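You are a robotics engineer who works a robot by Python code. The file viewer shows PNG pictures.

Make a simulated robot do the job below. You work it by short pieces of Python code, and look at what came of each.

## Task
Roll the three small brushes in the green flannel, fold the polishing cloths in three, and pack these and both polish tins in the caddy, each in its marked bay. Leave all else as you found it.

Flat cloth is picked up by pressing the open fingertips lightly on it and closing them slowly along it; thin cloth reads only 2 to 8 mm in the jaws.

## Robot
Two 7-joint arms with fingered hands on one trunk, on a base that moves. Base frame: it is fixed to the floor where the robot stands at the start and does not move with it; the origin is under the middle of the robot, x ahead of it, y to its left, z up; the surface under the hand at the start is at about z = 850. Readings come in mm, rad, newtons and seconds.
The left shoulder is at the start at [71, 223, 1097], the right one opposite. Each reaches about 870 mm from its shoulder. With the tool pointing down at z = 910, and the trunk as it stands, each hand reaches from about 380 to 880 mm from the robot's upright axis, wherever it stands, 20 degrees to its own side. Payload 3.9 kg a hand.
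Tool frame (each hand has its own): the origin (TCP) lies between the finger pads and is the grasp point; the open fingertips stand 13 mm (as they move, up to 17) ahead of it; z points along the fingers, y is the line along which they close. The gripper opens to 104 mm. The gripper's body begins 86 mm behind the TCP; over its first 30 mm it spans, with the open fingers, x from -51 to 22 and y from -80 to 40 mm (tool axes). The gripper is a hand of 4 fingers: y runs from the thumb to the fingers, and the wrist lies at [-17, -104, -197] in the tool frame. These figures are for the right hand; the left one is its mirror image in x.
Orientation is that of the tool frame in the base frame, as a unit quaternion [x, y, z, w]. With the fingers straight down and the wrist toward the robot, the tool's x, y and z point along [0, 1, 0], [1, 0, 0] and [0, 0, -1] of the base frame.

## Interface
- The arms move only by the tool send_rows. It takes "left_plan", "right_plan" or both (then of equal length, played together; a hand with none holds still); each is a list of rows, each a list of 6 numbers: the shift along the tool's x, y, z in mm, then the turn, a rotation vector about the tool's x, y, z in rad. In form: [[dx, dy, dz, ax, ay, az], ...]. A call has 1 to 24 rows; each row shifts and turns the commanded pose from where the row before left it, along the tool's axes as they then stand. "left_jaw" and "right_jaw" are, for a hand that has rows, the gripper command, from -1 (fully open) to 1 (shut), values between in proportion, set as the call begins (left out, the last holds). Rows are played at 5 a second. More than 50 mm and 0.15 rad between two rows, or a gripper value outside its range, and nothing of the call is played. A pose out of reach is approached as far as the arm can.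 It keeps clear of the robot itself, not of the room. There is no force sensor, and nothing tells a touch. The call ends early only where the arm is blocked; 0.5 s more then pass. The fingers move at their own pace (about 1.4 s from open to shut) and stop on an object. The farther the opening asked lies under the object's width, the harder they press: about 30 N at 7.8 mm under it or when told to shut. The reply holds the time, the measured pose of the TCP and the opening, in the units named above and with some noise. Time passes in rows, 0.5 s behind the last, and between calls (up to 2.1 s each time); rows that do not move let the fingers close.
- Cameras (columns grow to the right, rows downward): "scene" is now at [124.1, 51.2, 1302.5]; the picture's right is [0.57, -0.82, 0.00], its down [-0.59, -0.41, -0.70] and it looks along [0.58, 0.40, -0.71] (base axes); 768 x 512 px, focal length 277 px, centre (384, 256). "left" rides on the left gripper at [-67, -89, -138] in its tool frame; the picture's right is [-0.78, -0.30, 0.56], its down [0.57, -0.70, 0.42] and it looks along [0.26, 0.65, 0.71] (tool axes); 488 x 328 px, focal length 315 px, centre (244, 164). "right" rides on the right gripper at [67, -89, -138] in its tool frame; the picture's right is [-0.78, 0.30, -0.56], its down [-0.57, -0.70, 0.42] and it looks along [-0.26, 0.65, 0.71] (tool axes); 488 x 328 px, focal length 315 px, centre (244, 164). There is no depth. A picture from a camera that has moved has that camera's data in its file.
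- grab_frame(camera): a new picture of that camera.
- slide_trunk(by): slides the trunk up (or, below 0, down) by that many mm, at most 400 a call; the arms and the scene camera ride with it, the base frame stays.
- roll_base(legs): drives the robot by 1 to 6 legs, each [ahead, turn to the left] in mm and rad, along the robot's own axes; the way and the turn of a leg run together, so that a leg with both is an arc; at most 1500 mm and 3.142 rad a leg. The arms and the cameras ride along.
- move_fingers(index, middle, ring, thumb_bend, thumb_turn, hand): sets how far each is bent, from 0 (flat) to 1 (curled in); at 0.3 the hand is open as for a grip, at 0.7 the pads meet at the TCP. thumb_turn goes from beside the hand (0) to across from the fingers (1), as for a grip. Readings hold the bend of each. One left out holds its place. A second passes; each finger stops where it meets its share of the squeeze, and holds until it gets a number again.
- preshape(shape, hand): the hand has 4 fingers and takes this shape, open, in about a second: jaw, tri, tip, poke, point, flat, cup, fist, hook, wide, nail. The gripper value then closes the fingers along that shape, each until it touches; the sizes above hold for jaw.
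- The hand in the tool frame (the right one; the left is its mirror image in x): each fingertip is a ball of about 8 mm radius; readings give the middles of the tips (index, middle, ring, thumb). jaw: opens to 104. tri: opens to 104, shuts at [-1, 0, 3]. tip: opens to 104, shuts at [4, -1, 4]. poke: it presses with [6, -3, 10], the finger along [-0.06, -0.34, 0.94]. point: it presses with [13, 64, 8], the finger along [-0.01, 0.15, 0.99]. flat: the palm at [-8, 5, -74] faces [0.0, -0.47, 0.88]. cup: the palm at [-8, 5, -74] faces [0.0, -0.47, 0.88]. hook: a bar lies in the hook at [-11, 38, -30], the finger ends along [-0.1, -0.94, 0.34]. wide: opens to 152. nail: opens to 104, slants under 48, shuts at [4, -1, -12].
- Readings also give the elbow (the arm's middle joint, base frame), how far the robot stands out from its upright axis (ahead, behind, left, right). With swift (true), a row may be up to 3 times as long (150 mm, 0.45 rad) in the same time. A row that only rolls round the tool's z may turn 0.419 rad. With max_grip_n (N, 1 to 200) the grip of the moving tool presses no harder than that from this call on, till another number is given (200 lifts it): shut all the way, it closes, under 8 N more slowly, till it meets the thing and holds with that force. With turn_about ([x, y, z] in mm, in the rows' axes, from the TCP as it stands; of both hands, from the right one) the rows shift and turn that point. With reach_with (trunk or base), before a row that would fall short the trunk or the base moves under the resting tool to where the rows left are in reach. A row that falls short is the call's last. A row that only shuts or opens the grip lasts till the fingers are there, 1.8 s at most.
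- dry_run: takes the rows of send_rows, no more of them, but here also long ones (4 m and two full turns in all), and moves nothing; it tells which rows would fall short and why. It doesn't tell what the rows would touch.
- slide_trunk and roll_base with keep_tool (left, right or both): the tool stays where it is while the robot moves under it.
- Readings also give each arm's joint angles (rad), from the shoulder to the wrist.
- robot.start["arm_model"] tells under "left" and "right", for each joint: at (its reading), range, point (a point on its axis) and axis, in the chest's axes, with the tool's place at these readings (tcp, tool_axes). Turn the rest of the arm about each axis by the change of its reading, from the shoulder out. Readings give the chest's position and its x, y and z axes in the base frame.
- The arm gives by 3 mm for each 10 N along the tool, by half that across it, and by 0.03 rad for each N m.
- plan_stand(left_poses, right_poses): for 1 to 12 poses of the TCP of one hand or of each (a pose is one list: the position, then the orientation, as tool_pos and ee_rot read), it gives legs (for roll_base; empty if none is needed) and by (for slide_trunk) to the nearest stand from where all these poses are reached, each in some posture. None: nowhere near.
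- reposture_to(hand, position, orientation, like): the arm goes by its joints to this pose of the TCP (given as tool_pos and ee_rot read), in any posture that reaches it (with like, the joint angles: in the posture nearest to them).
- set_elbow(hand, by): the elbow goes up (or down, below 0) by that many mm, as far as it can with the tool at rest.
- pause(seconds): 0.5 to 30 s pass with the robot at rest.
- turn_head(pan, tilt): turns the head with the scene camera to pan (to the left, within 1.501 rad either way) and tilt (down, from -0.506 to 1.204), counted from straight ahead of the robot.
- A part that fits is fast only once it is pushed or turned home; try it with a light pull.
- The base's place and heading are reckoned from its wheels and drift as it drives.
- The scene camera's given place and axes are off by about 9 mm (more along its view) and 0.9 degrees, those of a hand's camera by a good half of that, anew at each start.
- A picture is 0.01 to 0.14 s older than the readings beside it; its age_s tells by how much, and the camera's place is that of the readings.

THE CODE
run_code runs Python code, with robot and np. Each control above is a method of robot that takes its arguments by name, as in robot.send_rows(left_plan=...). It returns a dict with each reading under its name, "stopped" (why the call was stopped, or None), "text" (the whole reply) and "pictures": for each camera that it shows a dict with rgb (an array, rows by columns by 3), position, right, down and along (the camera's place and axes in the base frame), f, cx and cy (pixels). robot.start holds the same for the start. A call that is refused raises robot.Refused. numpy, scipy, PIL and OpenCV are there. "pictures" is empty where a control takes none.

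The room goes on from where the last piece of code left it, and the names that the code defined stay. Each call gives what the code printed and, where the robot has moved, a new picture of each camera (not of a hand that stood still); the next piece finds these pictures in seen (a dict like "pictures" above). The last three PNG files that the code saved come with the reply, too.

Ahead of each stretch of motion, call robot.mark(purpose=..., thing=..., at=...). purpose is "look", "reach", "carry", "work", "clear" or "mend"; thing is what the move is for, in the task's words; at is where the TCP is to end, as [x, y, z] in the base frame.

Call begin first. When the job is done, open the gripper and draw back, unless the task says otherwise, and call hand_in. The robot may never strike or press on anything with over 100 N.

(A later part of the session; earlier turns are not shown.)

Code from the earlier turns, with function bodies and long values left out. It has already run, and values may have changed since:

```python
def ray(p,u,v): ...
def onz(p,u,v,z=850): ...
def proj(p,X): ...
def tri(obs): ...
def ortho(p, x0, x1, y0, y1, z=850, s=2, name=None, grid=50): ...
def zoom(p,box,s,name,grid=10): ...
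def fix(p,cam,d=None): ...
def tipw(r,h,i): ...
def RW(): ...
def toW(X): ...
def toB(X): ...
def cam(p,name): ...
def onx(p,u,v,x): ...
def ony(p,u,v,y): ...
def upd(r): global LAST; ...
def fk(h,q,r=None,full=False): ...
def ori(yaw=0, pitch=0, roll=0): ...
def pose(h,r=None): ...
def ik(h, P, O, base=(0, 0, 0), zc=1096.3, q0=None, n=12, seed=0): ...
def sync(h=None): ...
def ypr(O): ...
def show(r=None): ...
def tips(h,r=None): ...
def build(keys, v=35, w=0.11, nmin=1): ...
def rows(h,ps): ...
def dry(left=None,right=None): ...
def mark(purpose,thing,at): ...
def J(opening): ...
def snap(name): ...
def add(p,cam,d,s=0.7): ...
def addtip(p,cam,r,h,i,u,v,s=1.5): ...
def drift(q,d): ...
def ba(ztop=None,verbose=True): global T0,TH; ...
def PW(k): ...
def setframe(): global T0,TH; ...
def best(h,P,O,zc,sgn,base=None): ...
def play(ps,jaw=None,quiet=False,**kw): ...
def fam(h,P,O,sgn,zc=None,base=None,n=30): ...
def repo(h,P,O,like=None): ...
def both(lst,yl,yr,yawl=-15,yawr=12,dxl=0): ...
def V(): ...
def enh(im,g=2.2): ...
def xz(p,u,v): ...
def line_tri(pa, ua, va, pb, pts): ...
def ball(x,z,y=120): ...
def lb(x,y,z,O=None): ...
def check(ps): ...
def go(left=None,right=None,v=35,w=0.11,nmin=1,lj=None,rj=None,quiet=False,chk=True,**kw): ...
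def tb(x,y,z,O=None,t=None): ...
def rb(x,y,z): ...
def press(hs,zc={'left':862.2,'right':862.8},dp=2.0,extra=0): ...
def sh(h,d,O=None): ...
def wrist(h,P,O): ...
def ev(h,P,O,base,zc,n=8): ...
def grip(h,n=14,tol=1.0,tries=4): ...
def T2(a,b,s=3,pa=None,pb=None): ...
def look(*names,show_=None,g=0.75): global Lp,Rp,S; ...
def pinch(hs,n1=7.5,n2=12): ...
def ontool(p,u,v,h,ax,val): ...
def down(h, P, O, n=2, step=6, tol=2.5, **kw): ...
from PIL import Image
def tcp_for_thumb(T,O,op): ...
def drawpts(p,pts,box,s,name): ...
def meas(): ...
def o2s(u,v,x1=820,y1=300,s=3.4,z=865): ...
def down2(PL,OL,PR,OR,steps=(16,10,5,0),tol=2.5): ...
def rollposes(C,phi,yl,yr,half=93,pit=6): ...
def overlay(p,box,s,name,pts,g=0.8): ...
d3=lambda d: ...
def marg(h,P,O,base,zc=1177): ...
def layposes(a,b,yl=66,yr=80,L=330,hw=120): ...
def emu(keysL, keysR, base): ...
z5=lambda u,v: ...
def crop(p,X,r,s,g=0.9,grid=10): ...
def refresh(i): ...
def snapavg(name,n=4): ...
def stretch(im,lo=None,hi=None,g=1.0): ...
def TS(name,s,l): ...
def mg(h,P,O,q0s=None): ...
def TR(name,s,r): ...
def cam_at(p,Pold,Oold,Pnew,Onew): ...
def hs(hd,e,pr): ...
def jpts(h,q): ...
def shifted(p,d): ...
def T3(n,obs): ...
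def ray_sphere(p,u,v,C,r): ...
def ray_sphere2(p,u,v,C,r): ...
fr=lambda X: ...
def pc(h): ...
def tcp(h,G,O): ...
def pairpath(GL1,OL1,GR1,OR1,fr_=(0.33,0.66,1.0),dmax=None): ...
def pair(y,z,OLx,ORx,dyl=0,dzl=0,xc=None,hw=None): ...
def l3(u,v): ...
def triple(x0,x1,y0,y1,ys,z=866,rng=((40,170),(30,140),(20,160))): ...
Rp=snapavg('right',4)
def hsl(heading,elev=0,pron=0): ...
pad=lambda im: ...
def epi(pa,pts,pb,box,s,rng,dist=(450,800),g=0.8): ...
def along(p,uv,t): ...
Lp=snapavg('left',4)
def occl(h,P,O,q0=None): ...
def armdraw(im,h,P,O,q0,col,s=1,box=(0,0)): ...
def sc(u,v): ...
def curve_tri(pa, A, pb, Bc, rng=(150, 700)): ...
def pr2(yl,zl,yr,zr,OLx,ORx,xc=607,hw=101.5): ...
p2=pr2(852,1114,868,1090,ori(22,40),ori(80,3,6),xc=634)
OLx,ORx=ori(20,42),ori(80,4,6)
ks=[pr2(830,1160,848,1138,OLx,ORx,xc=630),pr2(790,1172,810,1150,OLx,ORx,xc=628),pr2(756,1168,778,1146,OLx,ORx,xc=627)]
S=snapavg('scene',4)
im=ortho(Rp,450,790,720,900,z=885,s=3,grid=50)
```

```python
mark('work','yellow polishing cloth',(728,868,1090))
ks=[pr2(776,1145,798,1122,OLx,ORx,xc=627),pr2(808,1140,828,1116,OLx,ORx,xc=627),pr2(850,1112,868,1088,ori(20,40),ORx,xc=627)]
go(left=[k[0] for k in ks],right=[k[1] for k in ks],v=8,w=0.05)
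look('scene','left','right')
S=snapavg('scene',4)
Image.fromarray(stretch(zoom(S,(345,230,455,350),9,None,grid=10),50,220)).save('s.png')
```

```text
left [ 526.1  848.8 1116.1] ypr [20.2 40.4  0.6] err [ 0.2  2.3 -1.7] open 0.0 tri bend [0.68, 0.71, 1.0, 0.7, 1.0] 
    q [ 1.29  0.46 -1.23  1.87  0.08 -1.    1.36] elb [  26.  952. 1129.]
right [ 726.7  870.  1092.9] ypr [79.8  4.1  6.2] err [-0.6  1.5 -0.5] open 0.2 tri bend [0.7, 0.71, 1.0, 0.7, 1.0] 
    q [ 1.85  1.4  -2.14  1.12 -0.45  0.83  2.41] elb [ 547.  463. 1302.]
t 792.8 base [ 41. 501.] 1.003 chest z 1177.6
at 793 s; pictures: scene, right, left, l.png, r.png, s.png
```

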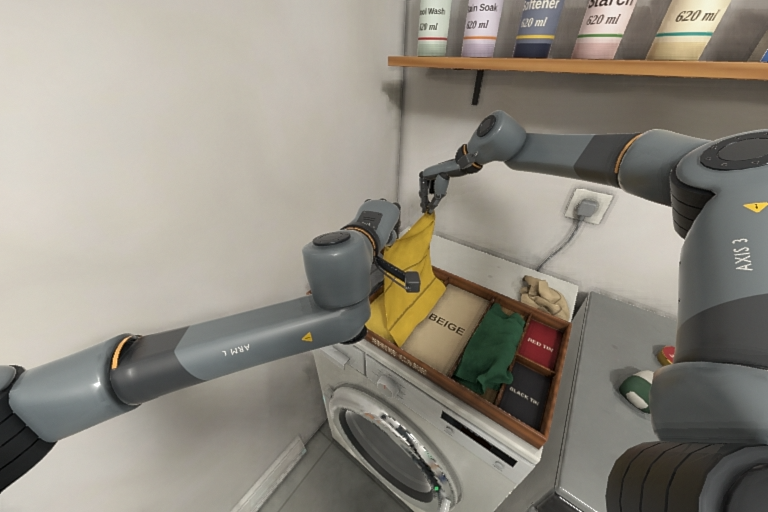

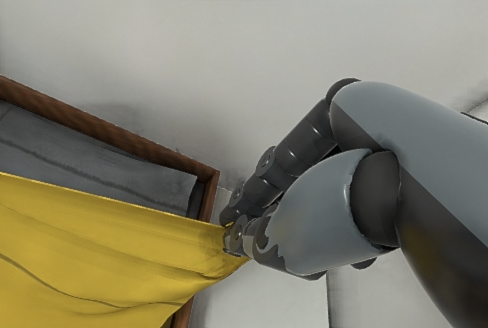

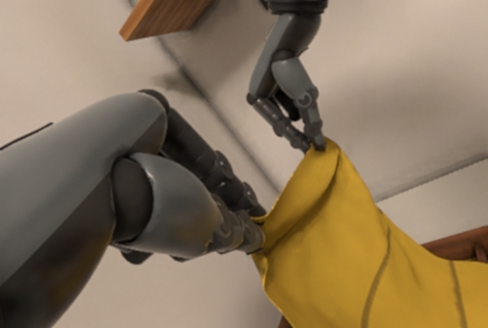

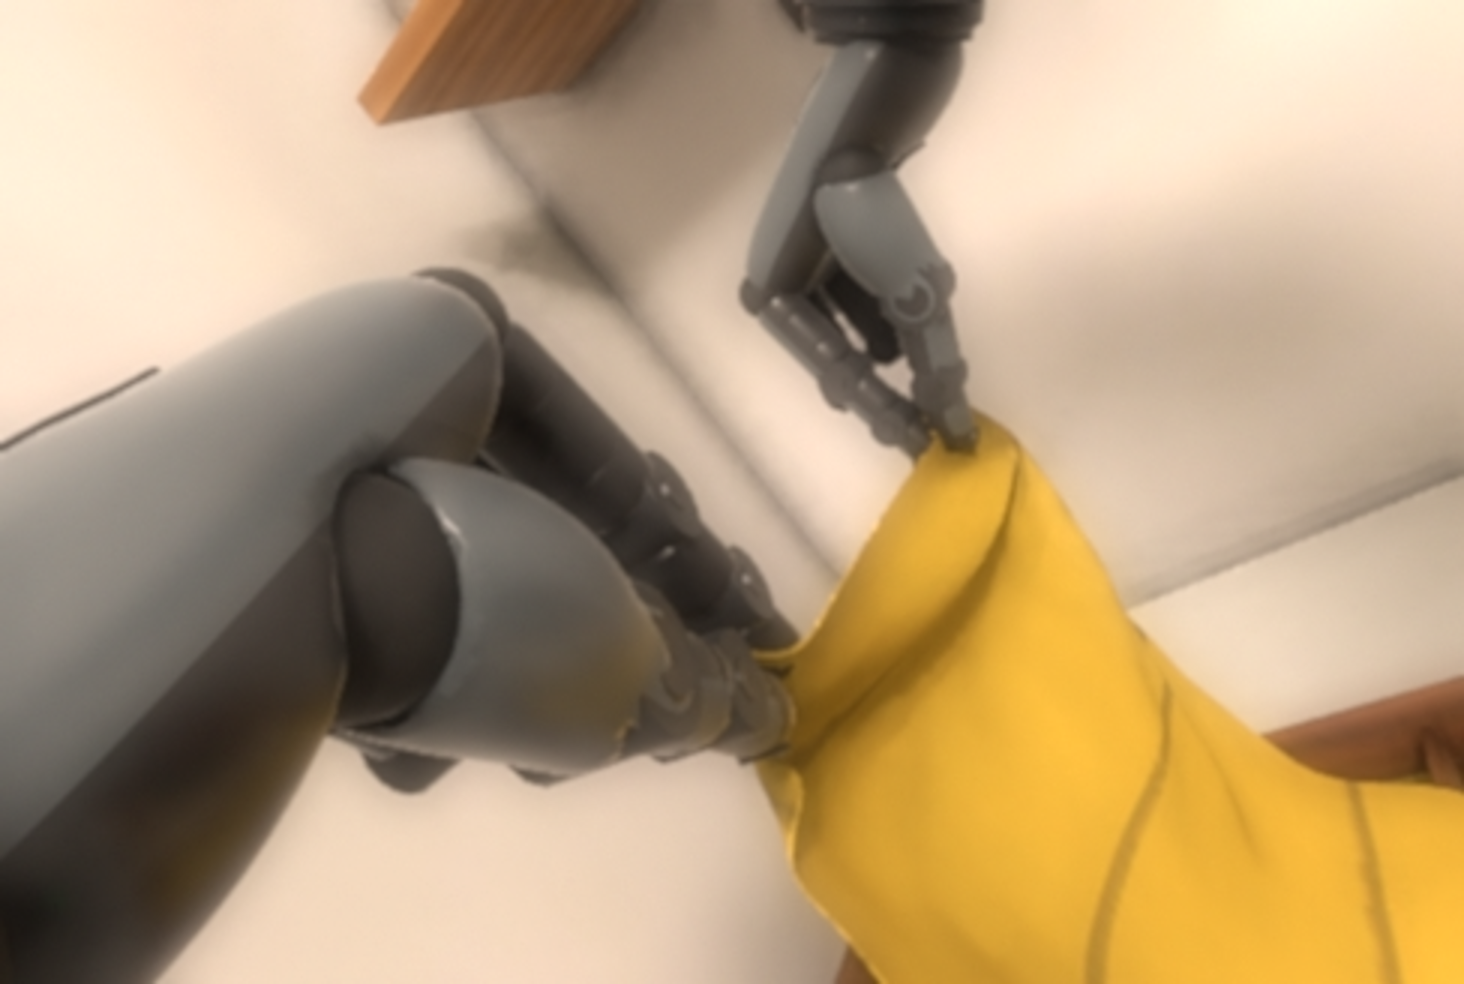

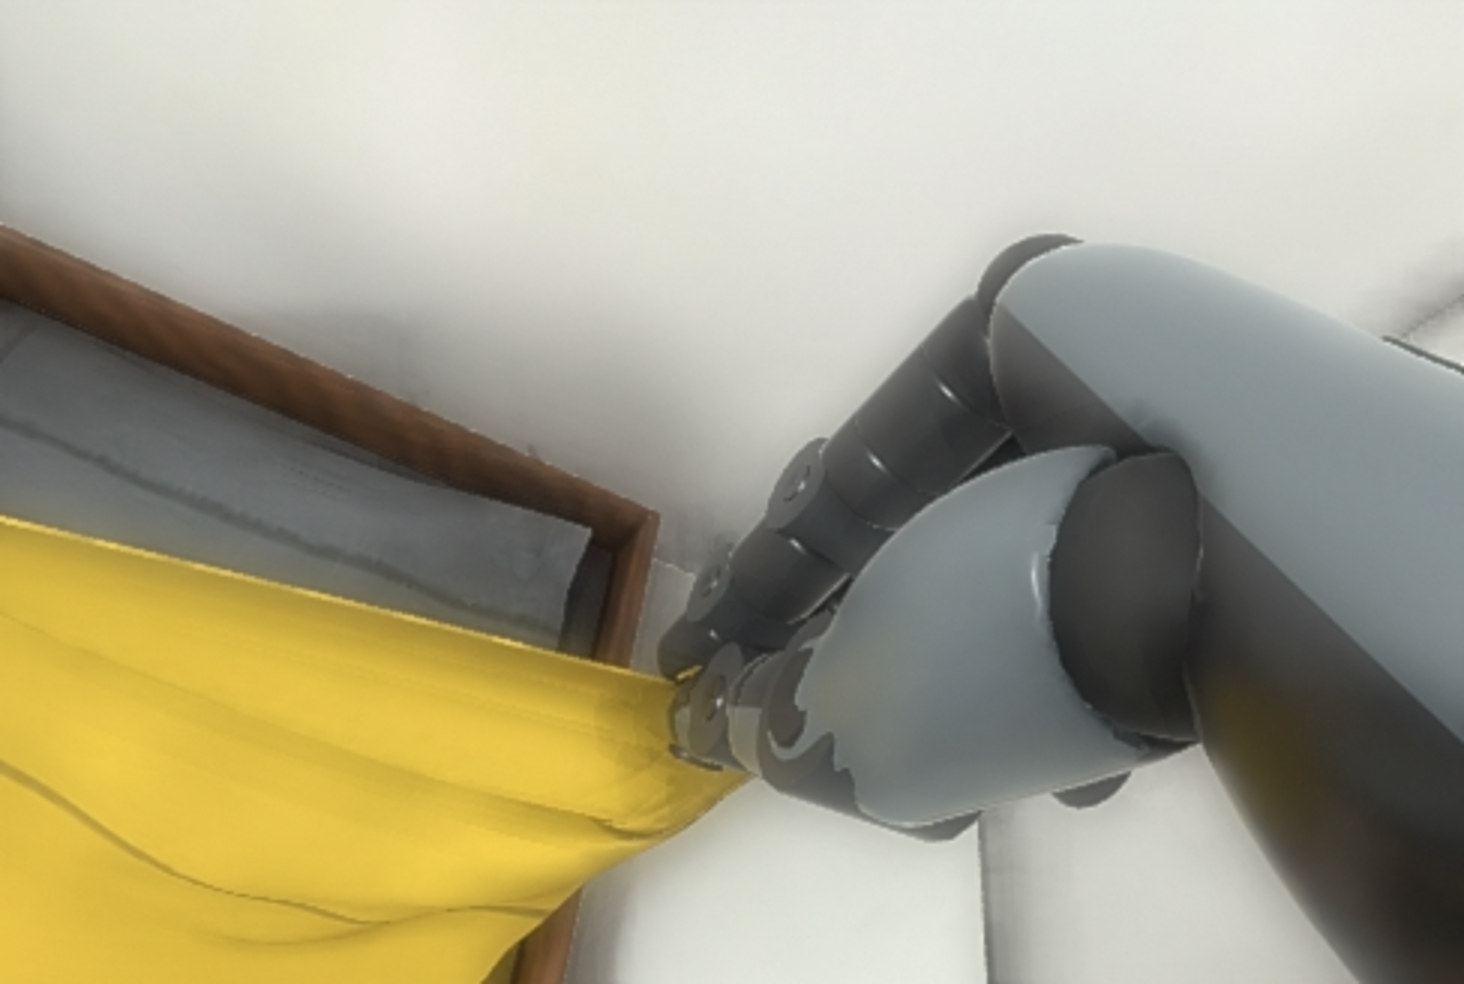

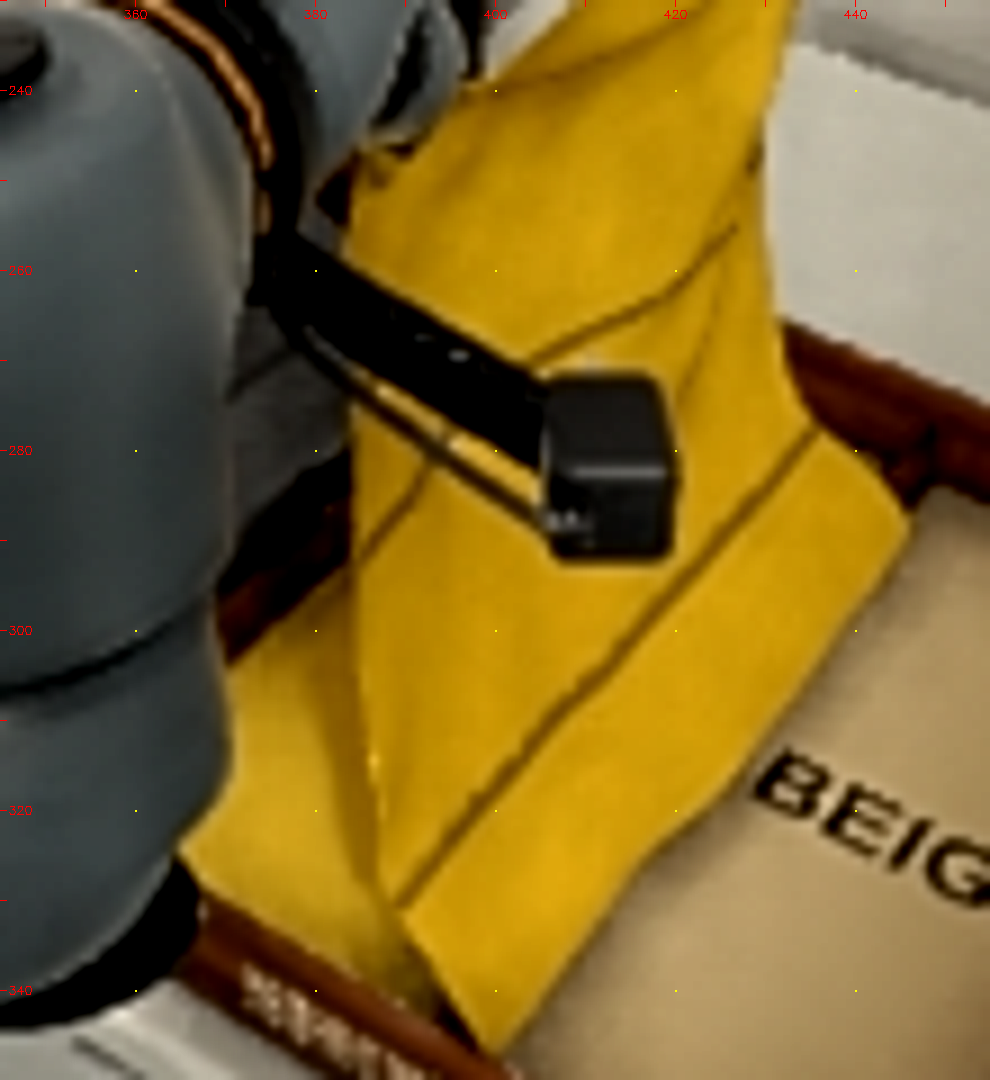

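```python
k=pr2(908,1064,920,1042,ori(20,40),ORx,xc=625)
go(left=[k[0]],right=[k[1]],v=8,w=0.05)
look('scene','left','right')
S=snapavg('scene',4)
Image.fromarray(stretch(zoom(S,(345,230,455,350),9,None,grid=10),50,220)).save('s.png')
```

```text
left [ 524.4  905.7 1070.1] ypr [20.  39.9  0.3] err [0.5 1.2 0.3] open 0.0 tri bend [0.68, 0.71, 1.0, 0.7, 1.0] 
    q [ 1.18  0.52 -1.24  1.78  0.01 -0.82  1.35] elb [-1.000e+00  9.560e+02  1.105e+03]
right [ 723.9  921.3 1047.7] ypr [79.9  4.   6.3] err [-1.4  0.8  0.3] open 0.2 tri bend [0.7, 0.71, 1.0, 0.7, 1.0] 
    q [ 1.71  1.22 -2.1   0.98 -0.36  0.77  2.37] elb [ 547.  516. 1276.]
t 795.6 base [ 41. 501.] 1.003 chest z 1177.6
at 796 s; pictures: scene, right, left, l.png, r.png, s.png
```

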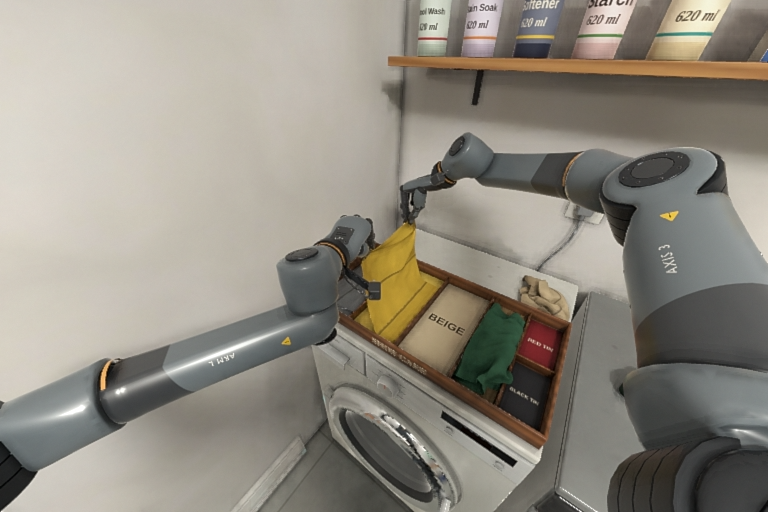

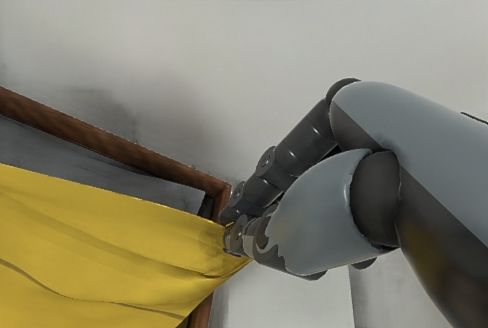

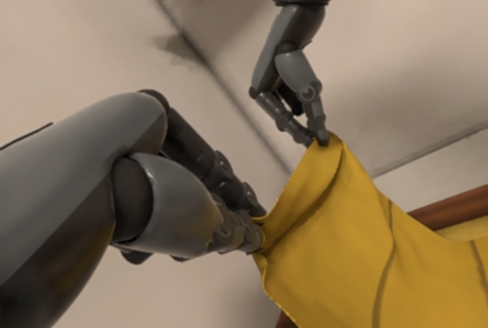

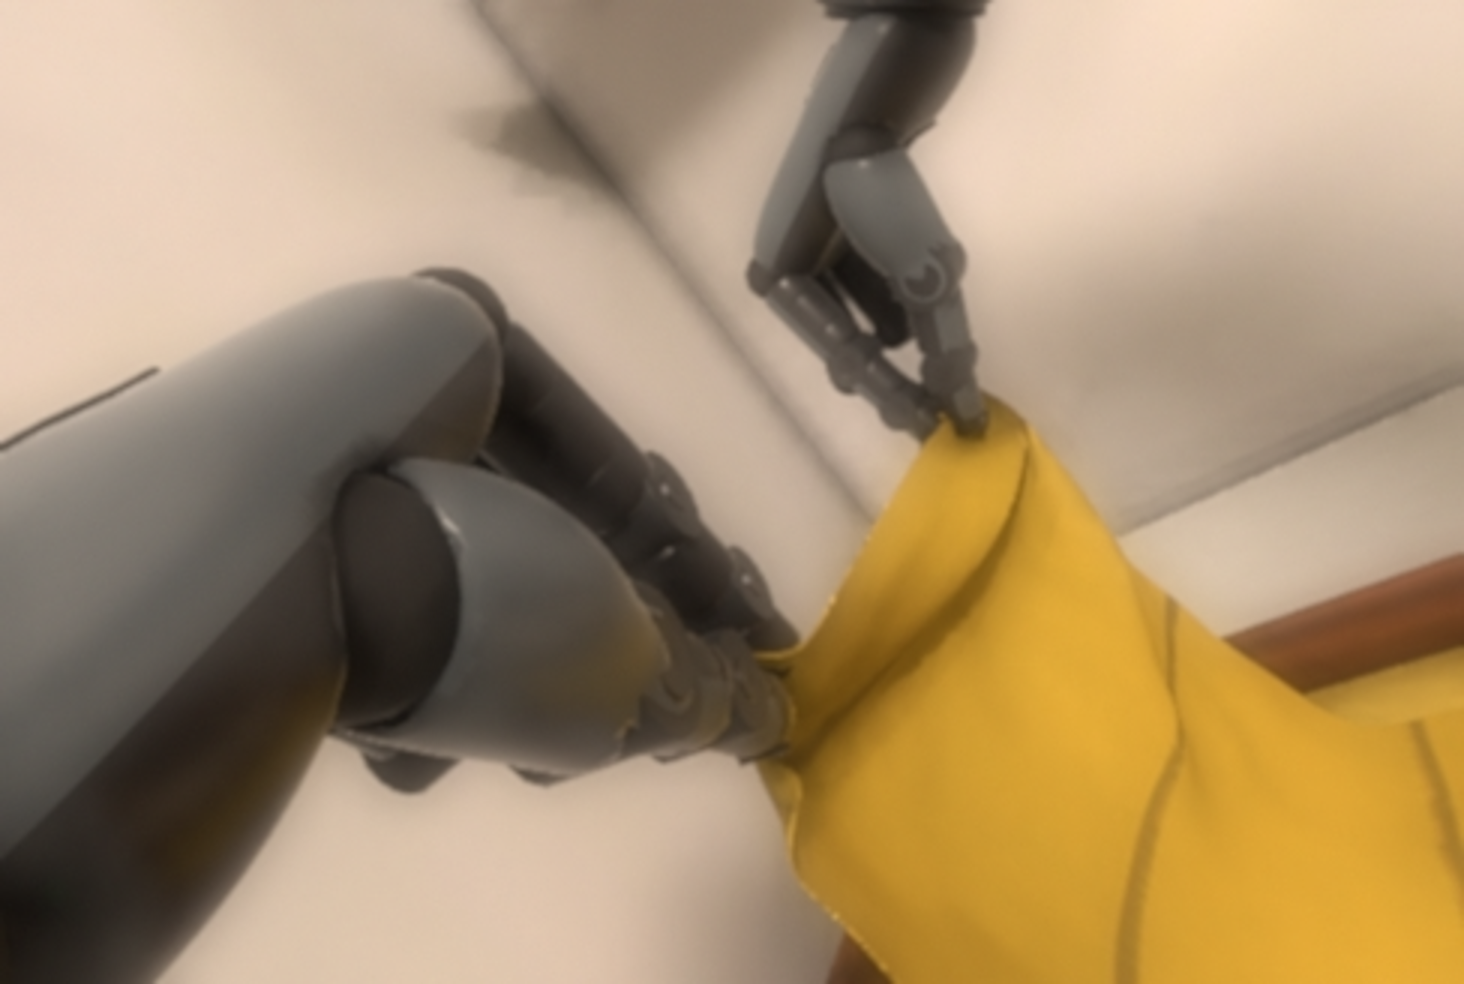

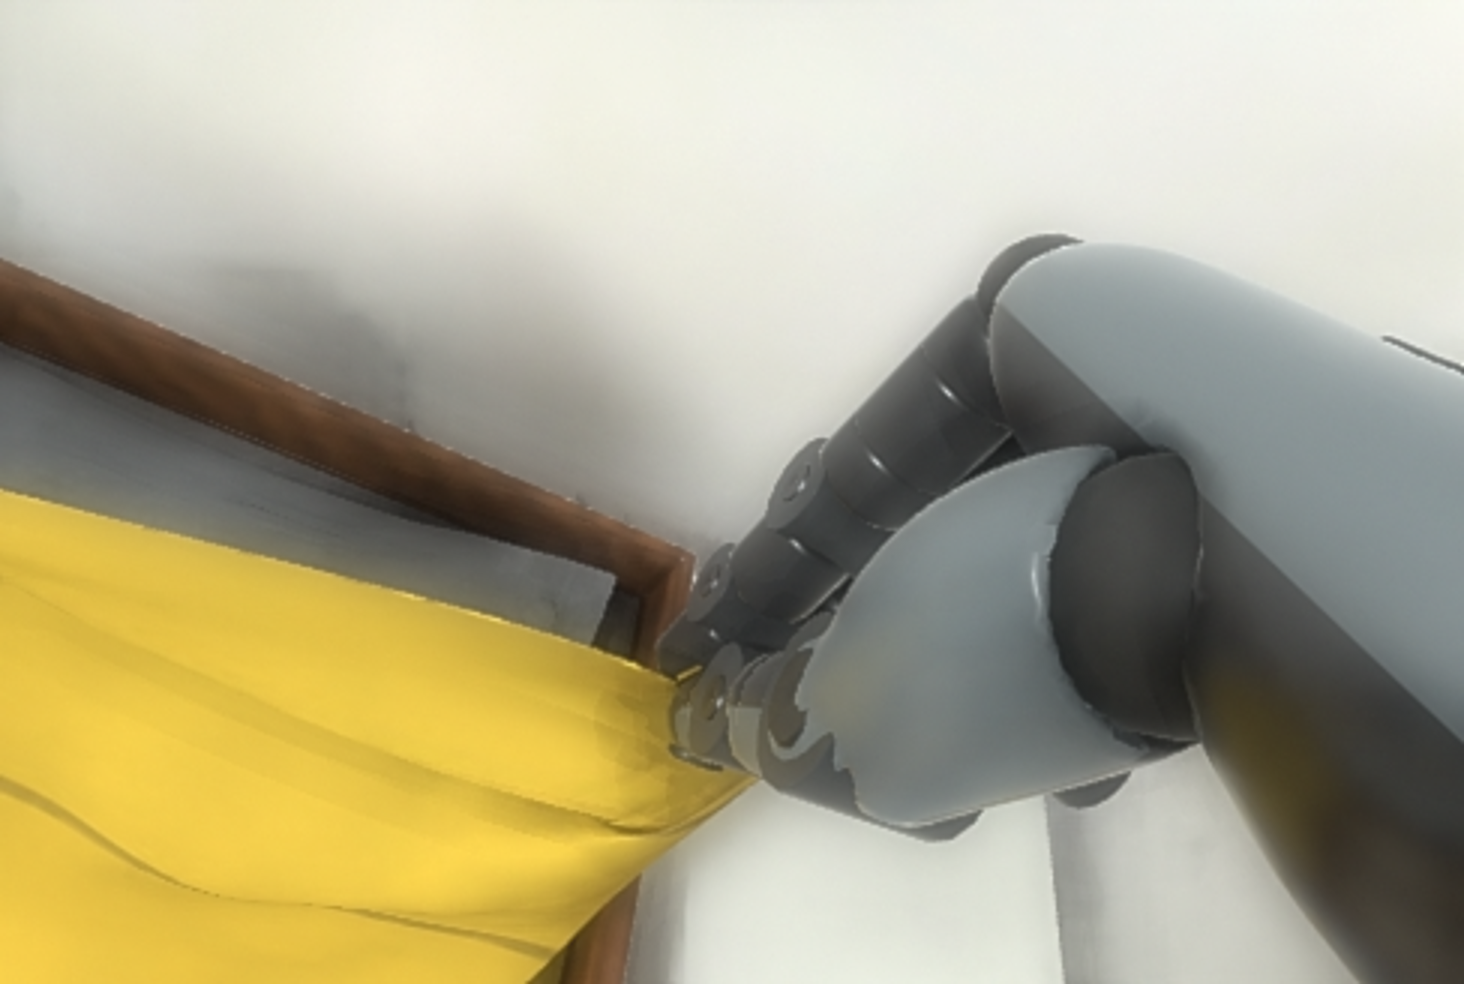

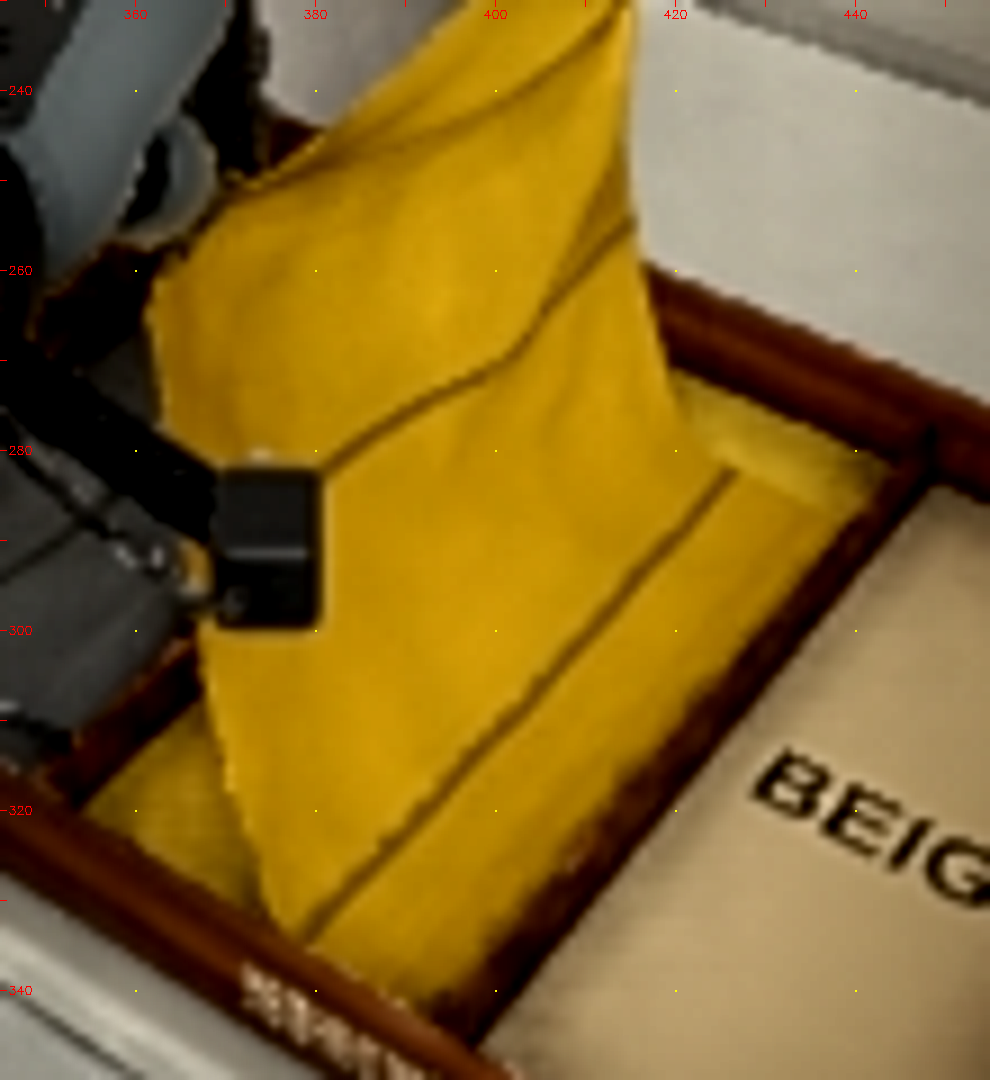

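```python
print([onz(S,*q,861.5).round().tolist() for q in [(426.7,282),(404,307.5),(379,334.5)]], onz(Lp,*l3(1418,722),861.5).round())
TR('mid stripe far',(415.3,254.3),l3(548,952))
c=curve_tri(Rp,[l3(0,780),l3(100,835),l3(220,893),l3(400,915)],S,[(381,282.5),(392,275),(402,269.5),(406,264),(415.3,254.3)],(180,400))
```

```text
[[729.0, 848.0, 862.0], [602.0, 848.0, 862.0], [492.0, 850.0, 862.0]] [727. 850. 862.]
mid stripe far [734.2 897.2 938.8] [[-0.0, -0.0], [0.0, 0.0]]
(0.0, 260.0) [606.6 905.3 933. ] 0.1
(33.333333333333336, 278.3333333333333) [629.8 899.  935.3] 0.1
(73.33333333333333, 297.6666666666667) [657.4 893.9 933.4] 0.1
(133.33333333333334, 305.0) [697.2 898.3 934.3] 0.1
at 796 s; pictures: none, as the robot has not moved
```

```python
OLy=ori(20,40); ORy=ori(80,6,6)
ks=[pr2(918,1063,931,1041,OLy,ORy,xc=628),pr2(906,1043,920,1019,OLy,ORy,xc=624)]
go(left=[k[0] for k in ks],right=[k[1] for k in ks],v=7,w=0.05)
look('scene','left','right')
S=snapavg('scene',4)
Image.fromarray(stretch(zoom(S,(345,230,455,350),9,None,grid=10),50,220)).save('s.png')
```

```text
left [ 524.2  903.5 1047.9] ypr [20.1 40.2  0.3] err [ 1.3  1.  -0.9] open 0.0 tri bend [0.68, 0.71, 1.0, 0.7, 1.0] 
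    q [ 1.14  0.51 -1.26  1.76 -0.06 -0.8   1.38] elb [  -4.  953. 1093.]
right [ 722.9  922.2 1023.6] ypr [80.   5.9  6.1] err [-1.4  1.8 -0.8] open 0.2 tri bend [0.7, 0.71, 1.0, 0.7, 1.0] 
    q [ 1.65  1.24 -2.06  1.02 -0.34  0.69  2.33] elb [ 550.  511. 1267.]
t 798.2 base [ 41. 501.] 1.003 chest z 1177.4
at 798 s; pictures: scene, right, left, l.png, r.png, s.png
```

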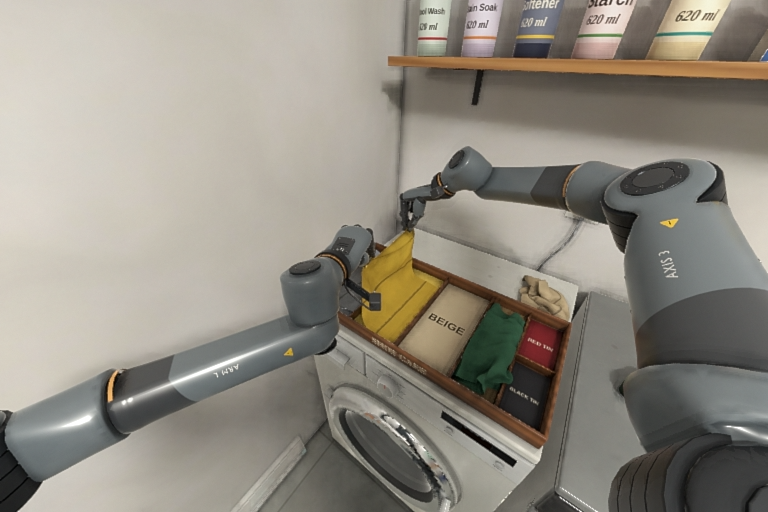

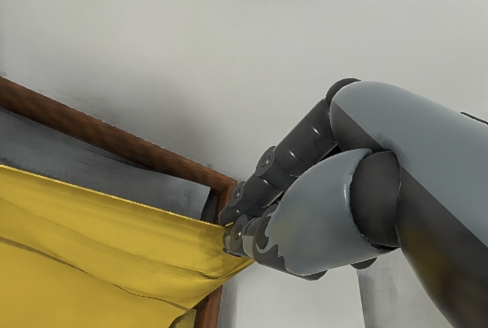

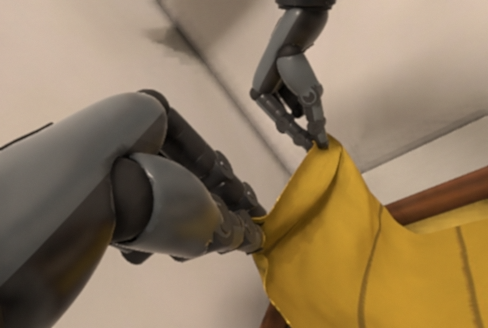

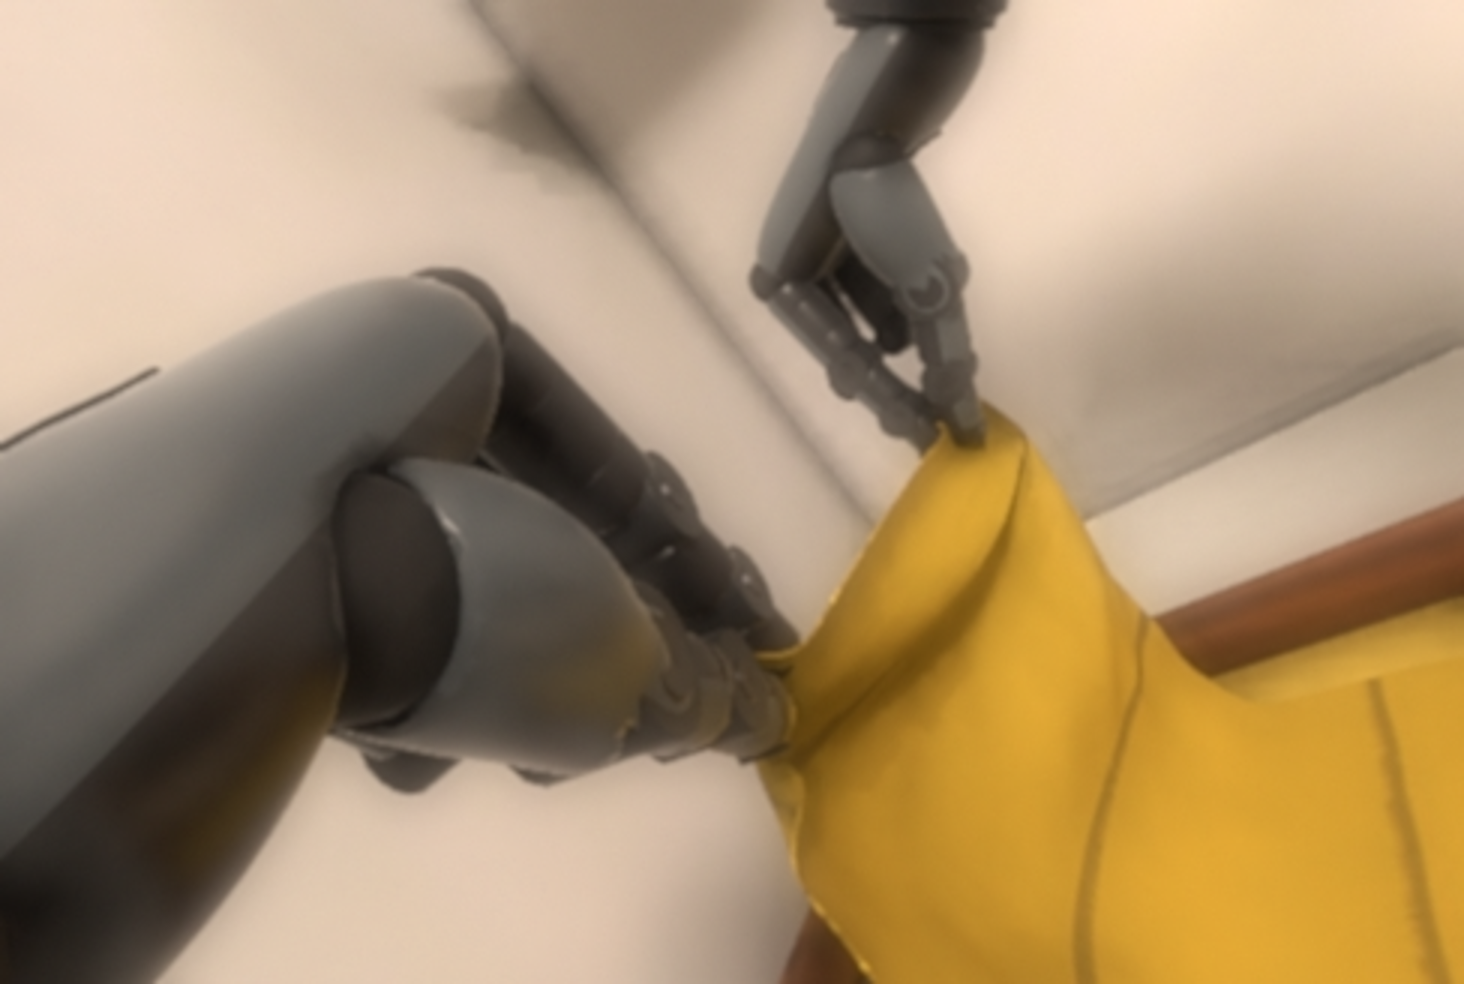

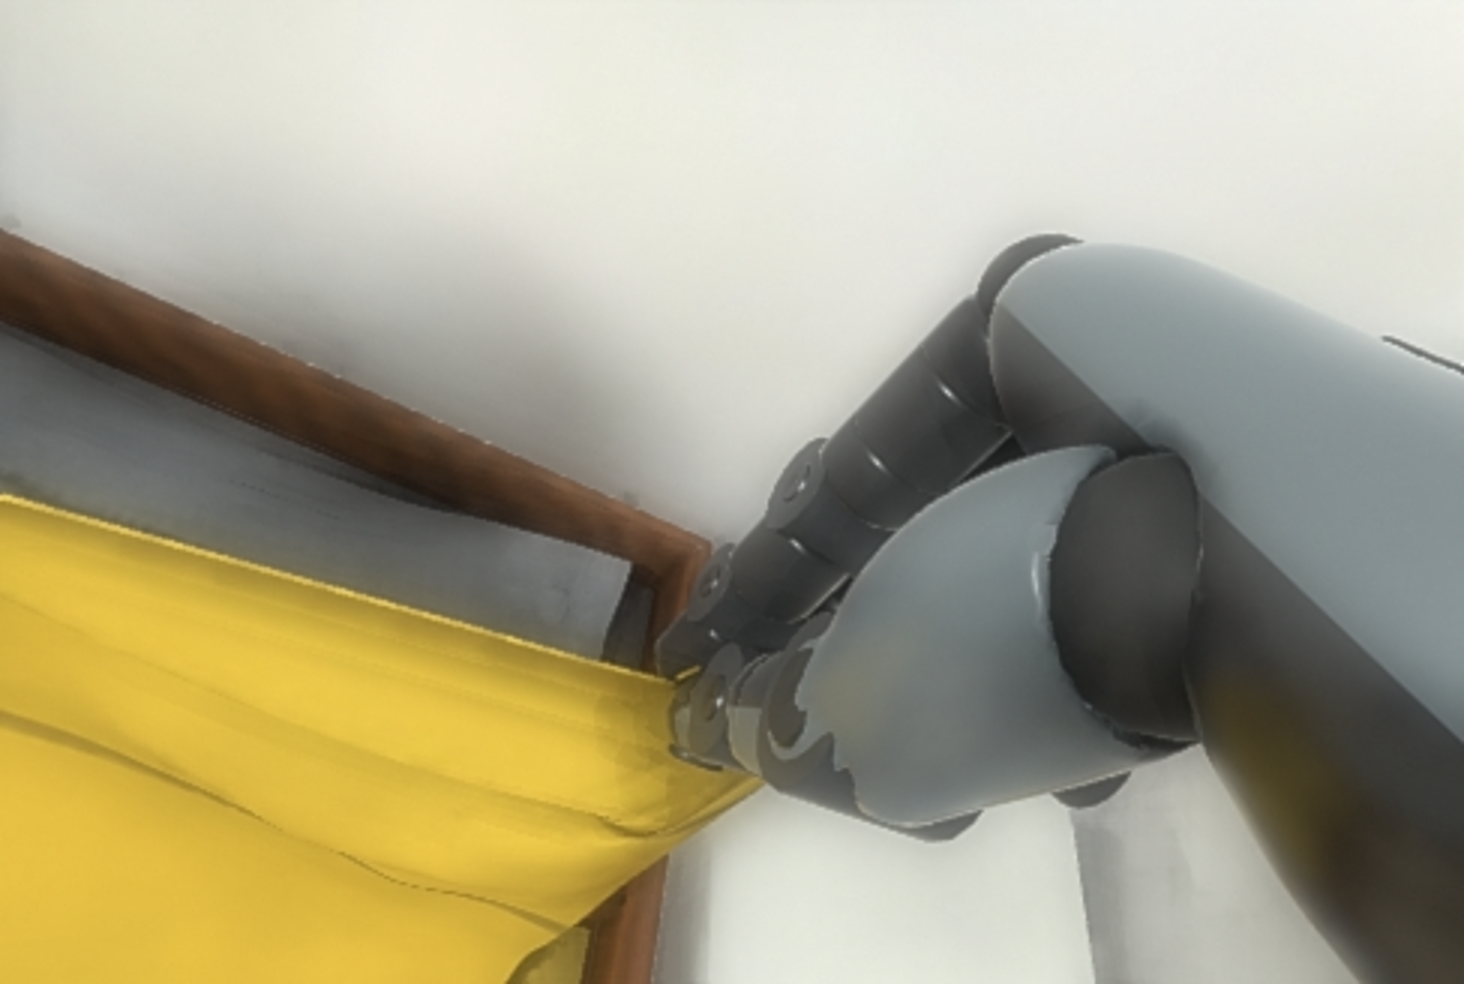

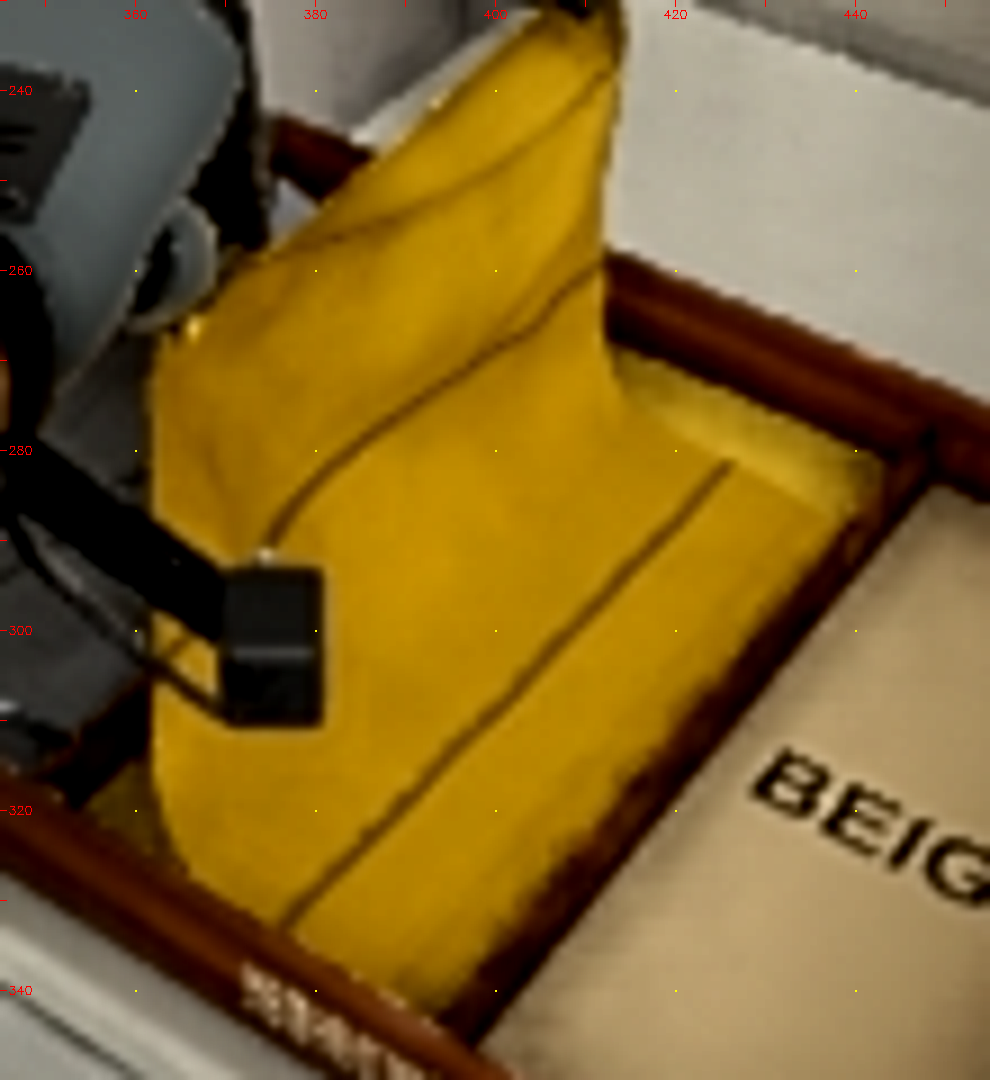

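```python
print([onz(S,*q,861.5).round().tolist() for q in [(426.2,281),(401,307.7),(376,333.3)]], onz(Lp,*l3(1373,680),861.5).round())
TR('mid stripe far',(412,259.3),l3(560,928))
smid=[(362,305),(366,300.5),(374.5,290),(378,285.5),(385,279.5),(395,272),(403.5,266),(407,262),(412,259.3)]
c=curve_tri(Rp,[l3(0,722),l3(100,752),l3(220,800),l3(400,883)],S,smid,(180,400))
stop=[(376,258),(385,255.5),(395,251.5),(402,247.5),(409,241),(413,237)]
c=curve_tri(Rp,[l3(0,595),l3(200,700),l3(400,775),l3(600,822),l3(690,828)],S,stop,(100,300))
print([onz(S,362,305,z).round().tolist() for z in (900,910,920)])
```

```text
[[732.0, 852.0, 862.0], [597.0, 854.0, 862.0], [491.0, 858.0, 862.0]] [726. 852. 862.]
mid stripe far [736.5 908.3 914.6] [[-0.2, -0.1], [0.1, 1.1]]
(0.0, 240.66666666666666) [600.9 921.7 911.8] 0.0
(33.333333333333336, 250.66666666666666) [621.3 921.9 910.1] 0.1
(73.33333333333333, 266.6666666666667) [649.1 918.1 912.1] 0.0
(133.33333333333334, 294.3333333333333) [693.6 908.6 918.3] 0.0
(0.0, 198.33333333333334) [ 611.6  905.3 1007.4] 0.1
(66.66666666666667, 233.33333333333334) [ 641.6  900.5 1004.1] 0.1
(133.33333333333334, 258.3333333333333) [ 673.7  898.1 1004.7] 0.1
(200.0, 274.0) [ 709.7  901.2 1002.7] 0.0
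(230.0, 276.0) [732.5 909.8 992.1] 0.0
[[515.0, 919.0, 900.0], [508.0, 913.0, 910.0], [501.0, 907.0, 920.0]]
at 798 s; pictures: none, as the robot has not moved
```

```python
ks=[pr2(852,995,866,971,ori(18,39),ori(80,6,5),xc=620),pr2(799,952,813,928,ori(16,38),ori(80,6,4),xc=618)]
dry(left=[k[0] for k in ks],right=[k[1] for k in ks])
go(left=[k[0] for k in ks],right=[k[1] for k in ks],v=9,w=0.05)
look('scene','left','right')
S=snapavg('scene',4)
Image.fromarray(stretch(zoom(S,(345,240,455,360),9,None,grid=10),50,220)).save('s.png')
```

```text
every row is in reach
left [518.2 798.5 956.2] ypr [16.4 37.8  0.5] err [ 1.3  3.  -1.6] open 0.0 tri bend [0.68, 0.71, 1.0, 0.7, 1.0] 
    q [ 0.99  0.35 -1.4   1.75 -0.3  -0.88  1.46] elb [   9.  913. 1036.]
right [716.8 816.8 933. ] ypr [79.8  6.   4.6] err [-1.3  3.4 -0.4] open 0.2 tri bend [0.7, 0.71, 1.0, 0.7, 1.0] 
    q [ 1.44  1.54 -1.98  1.4  -0.34  0.47  2.1 ] elb [ 557.  411. 1248.]
t 802.1 base [ 41. 501.] 1.003 chest z 1177.9
at 802 s; pictures: scene, right, left, l.png, r.png, s.png
```

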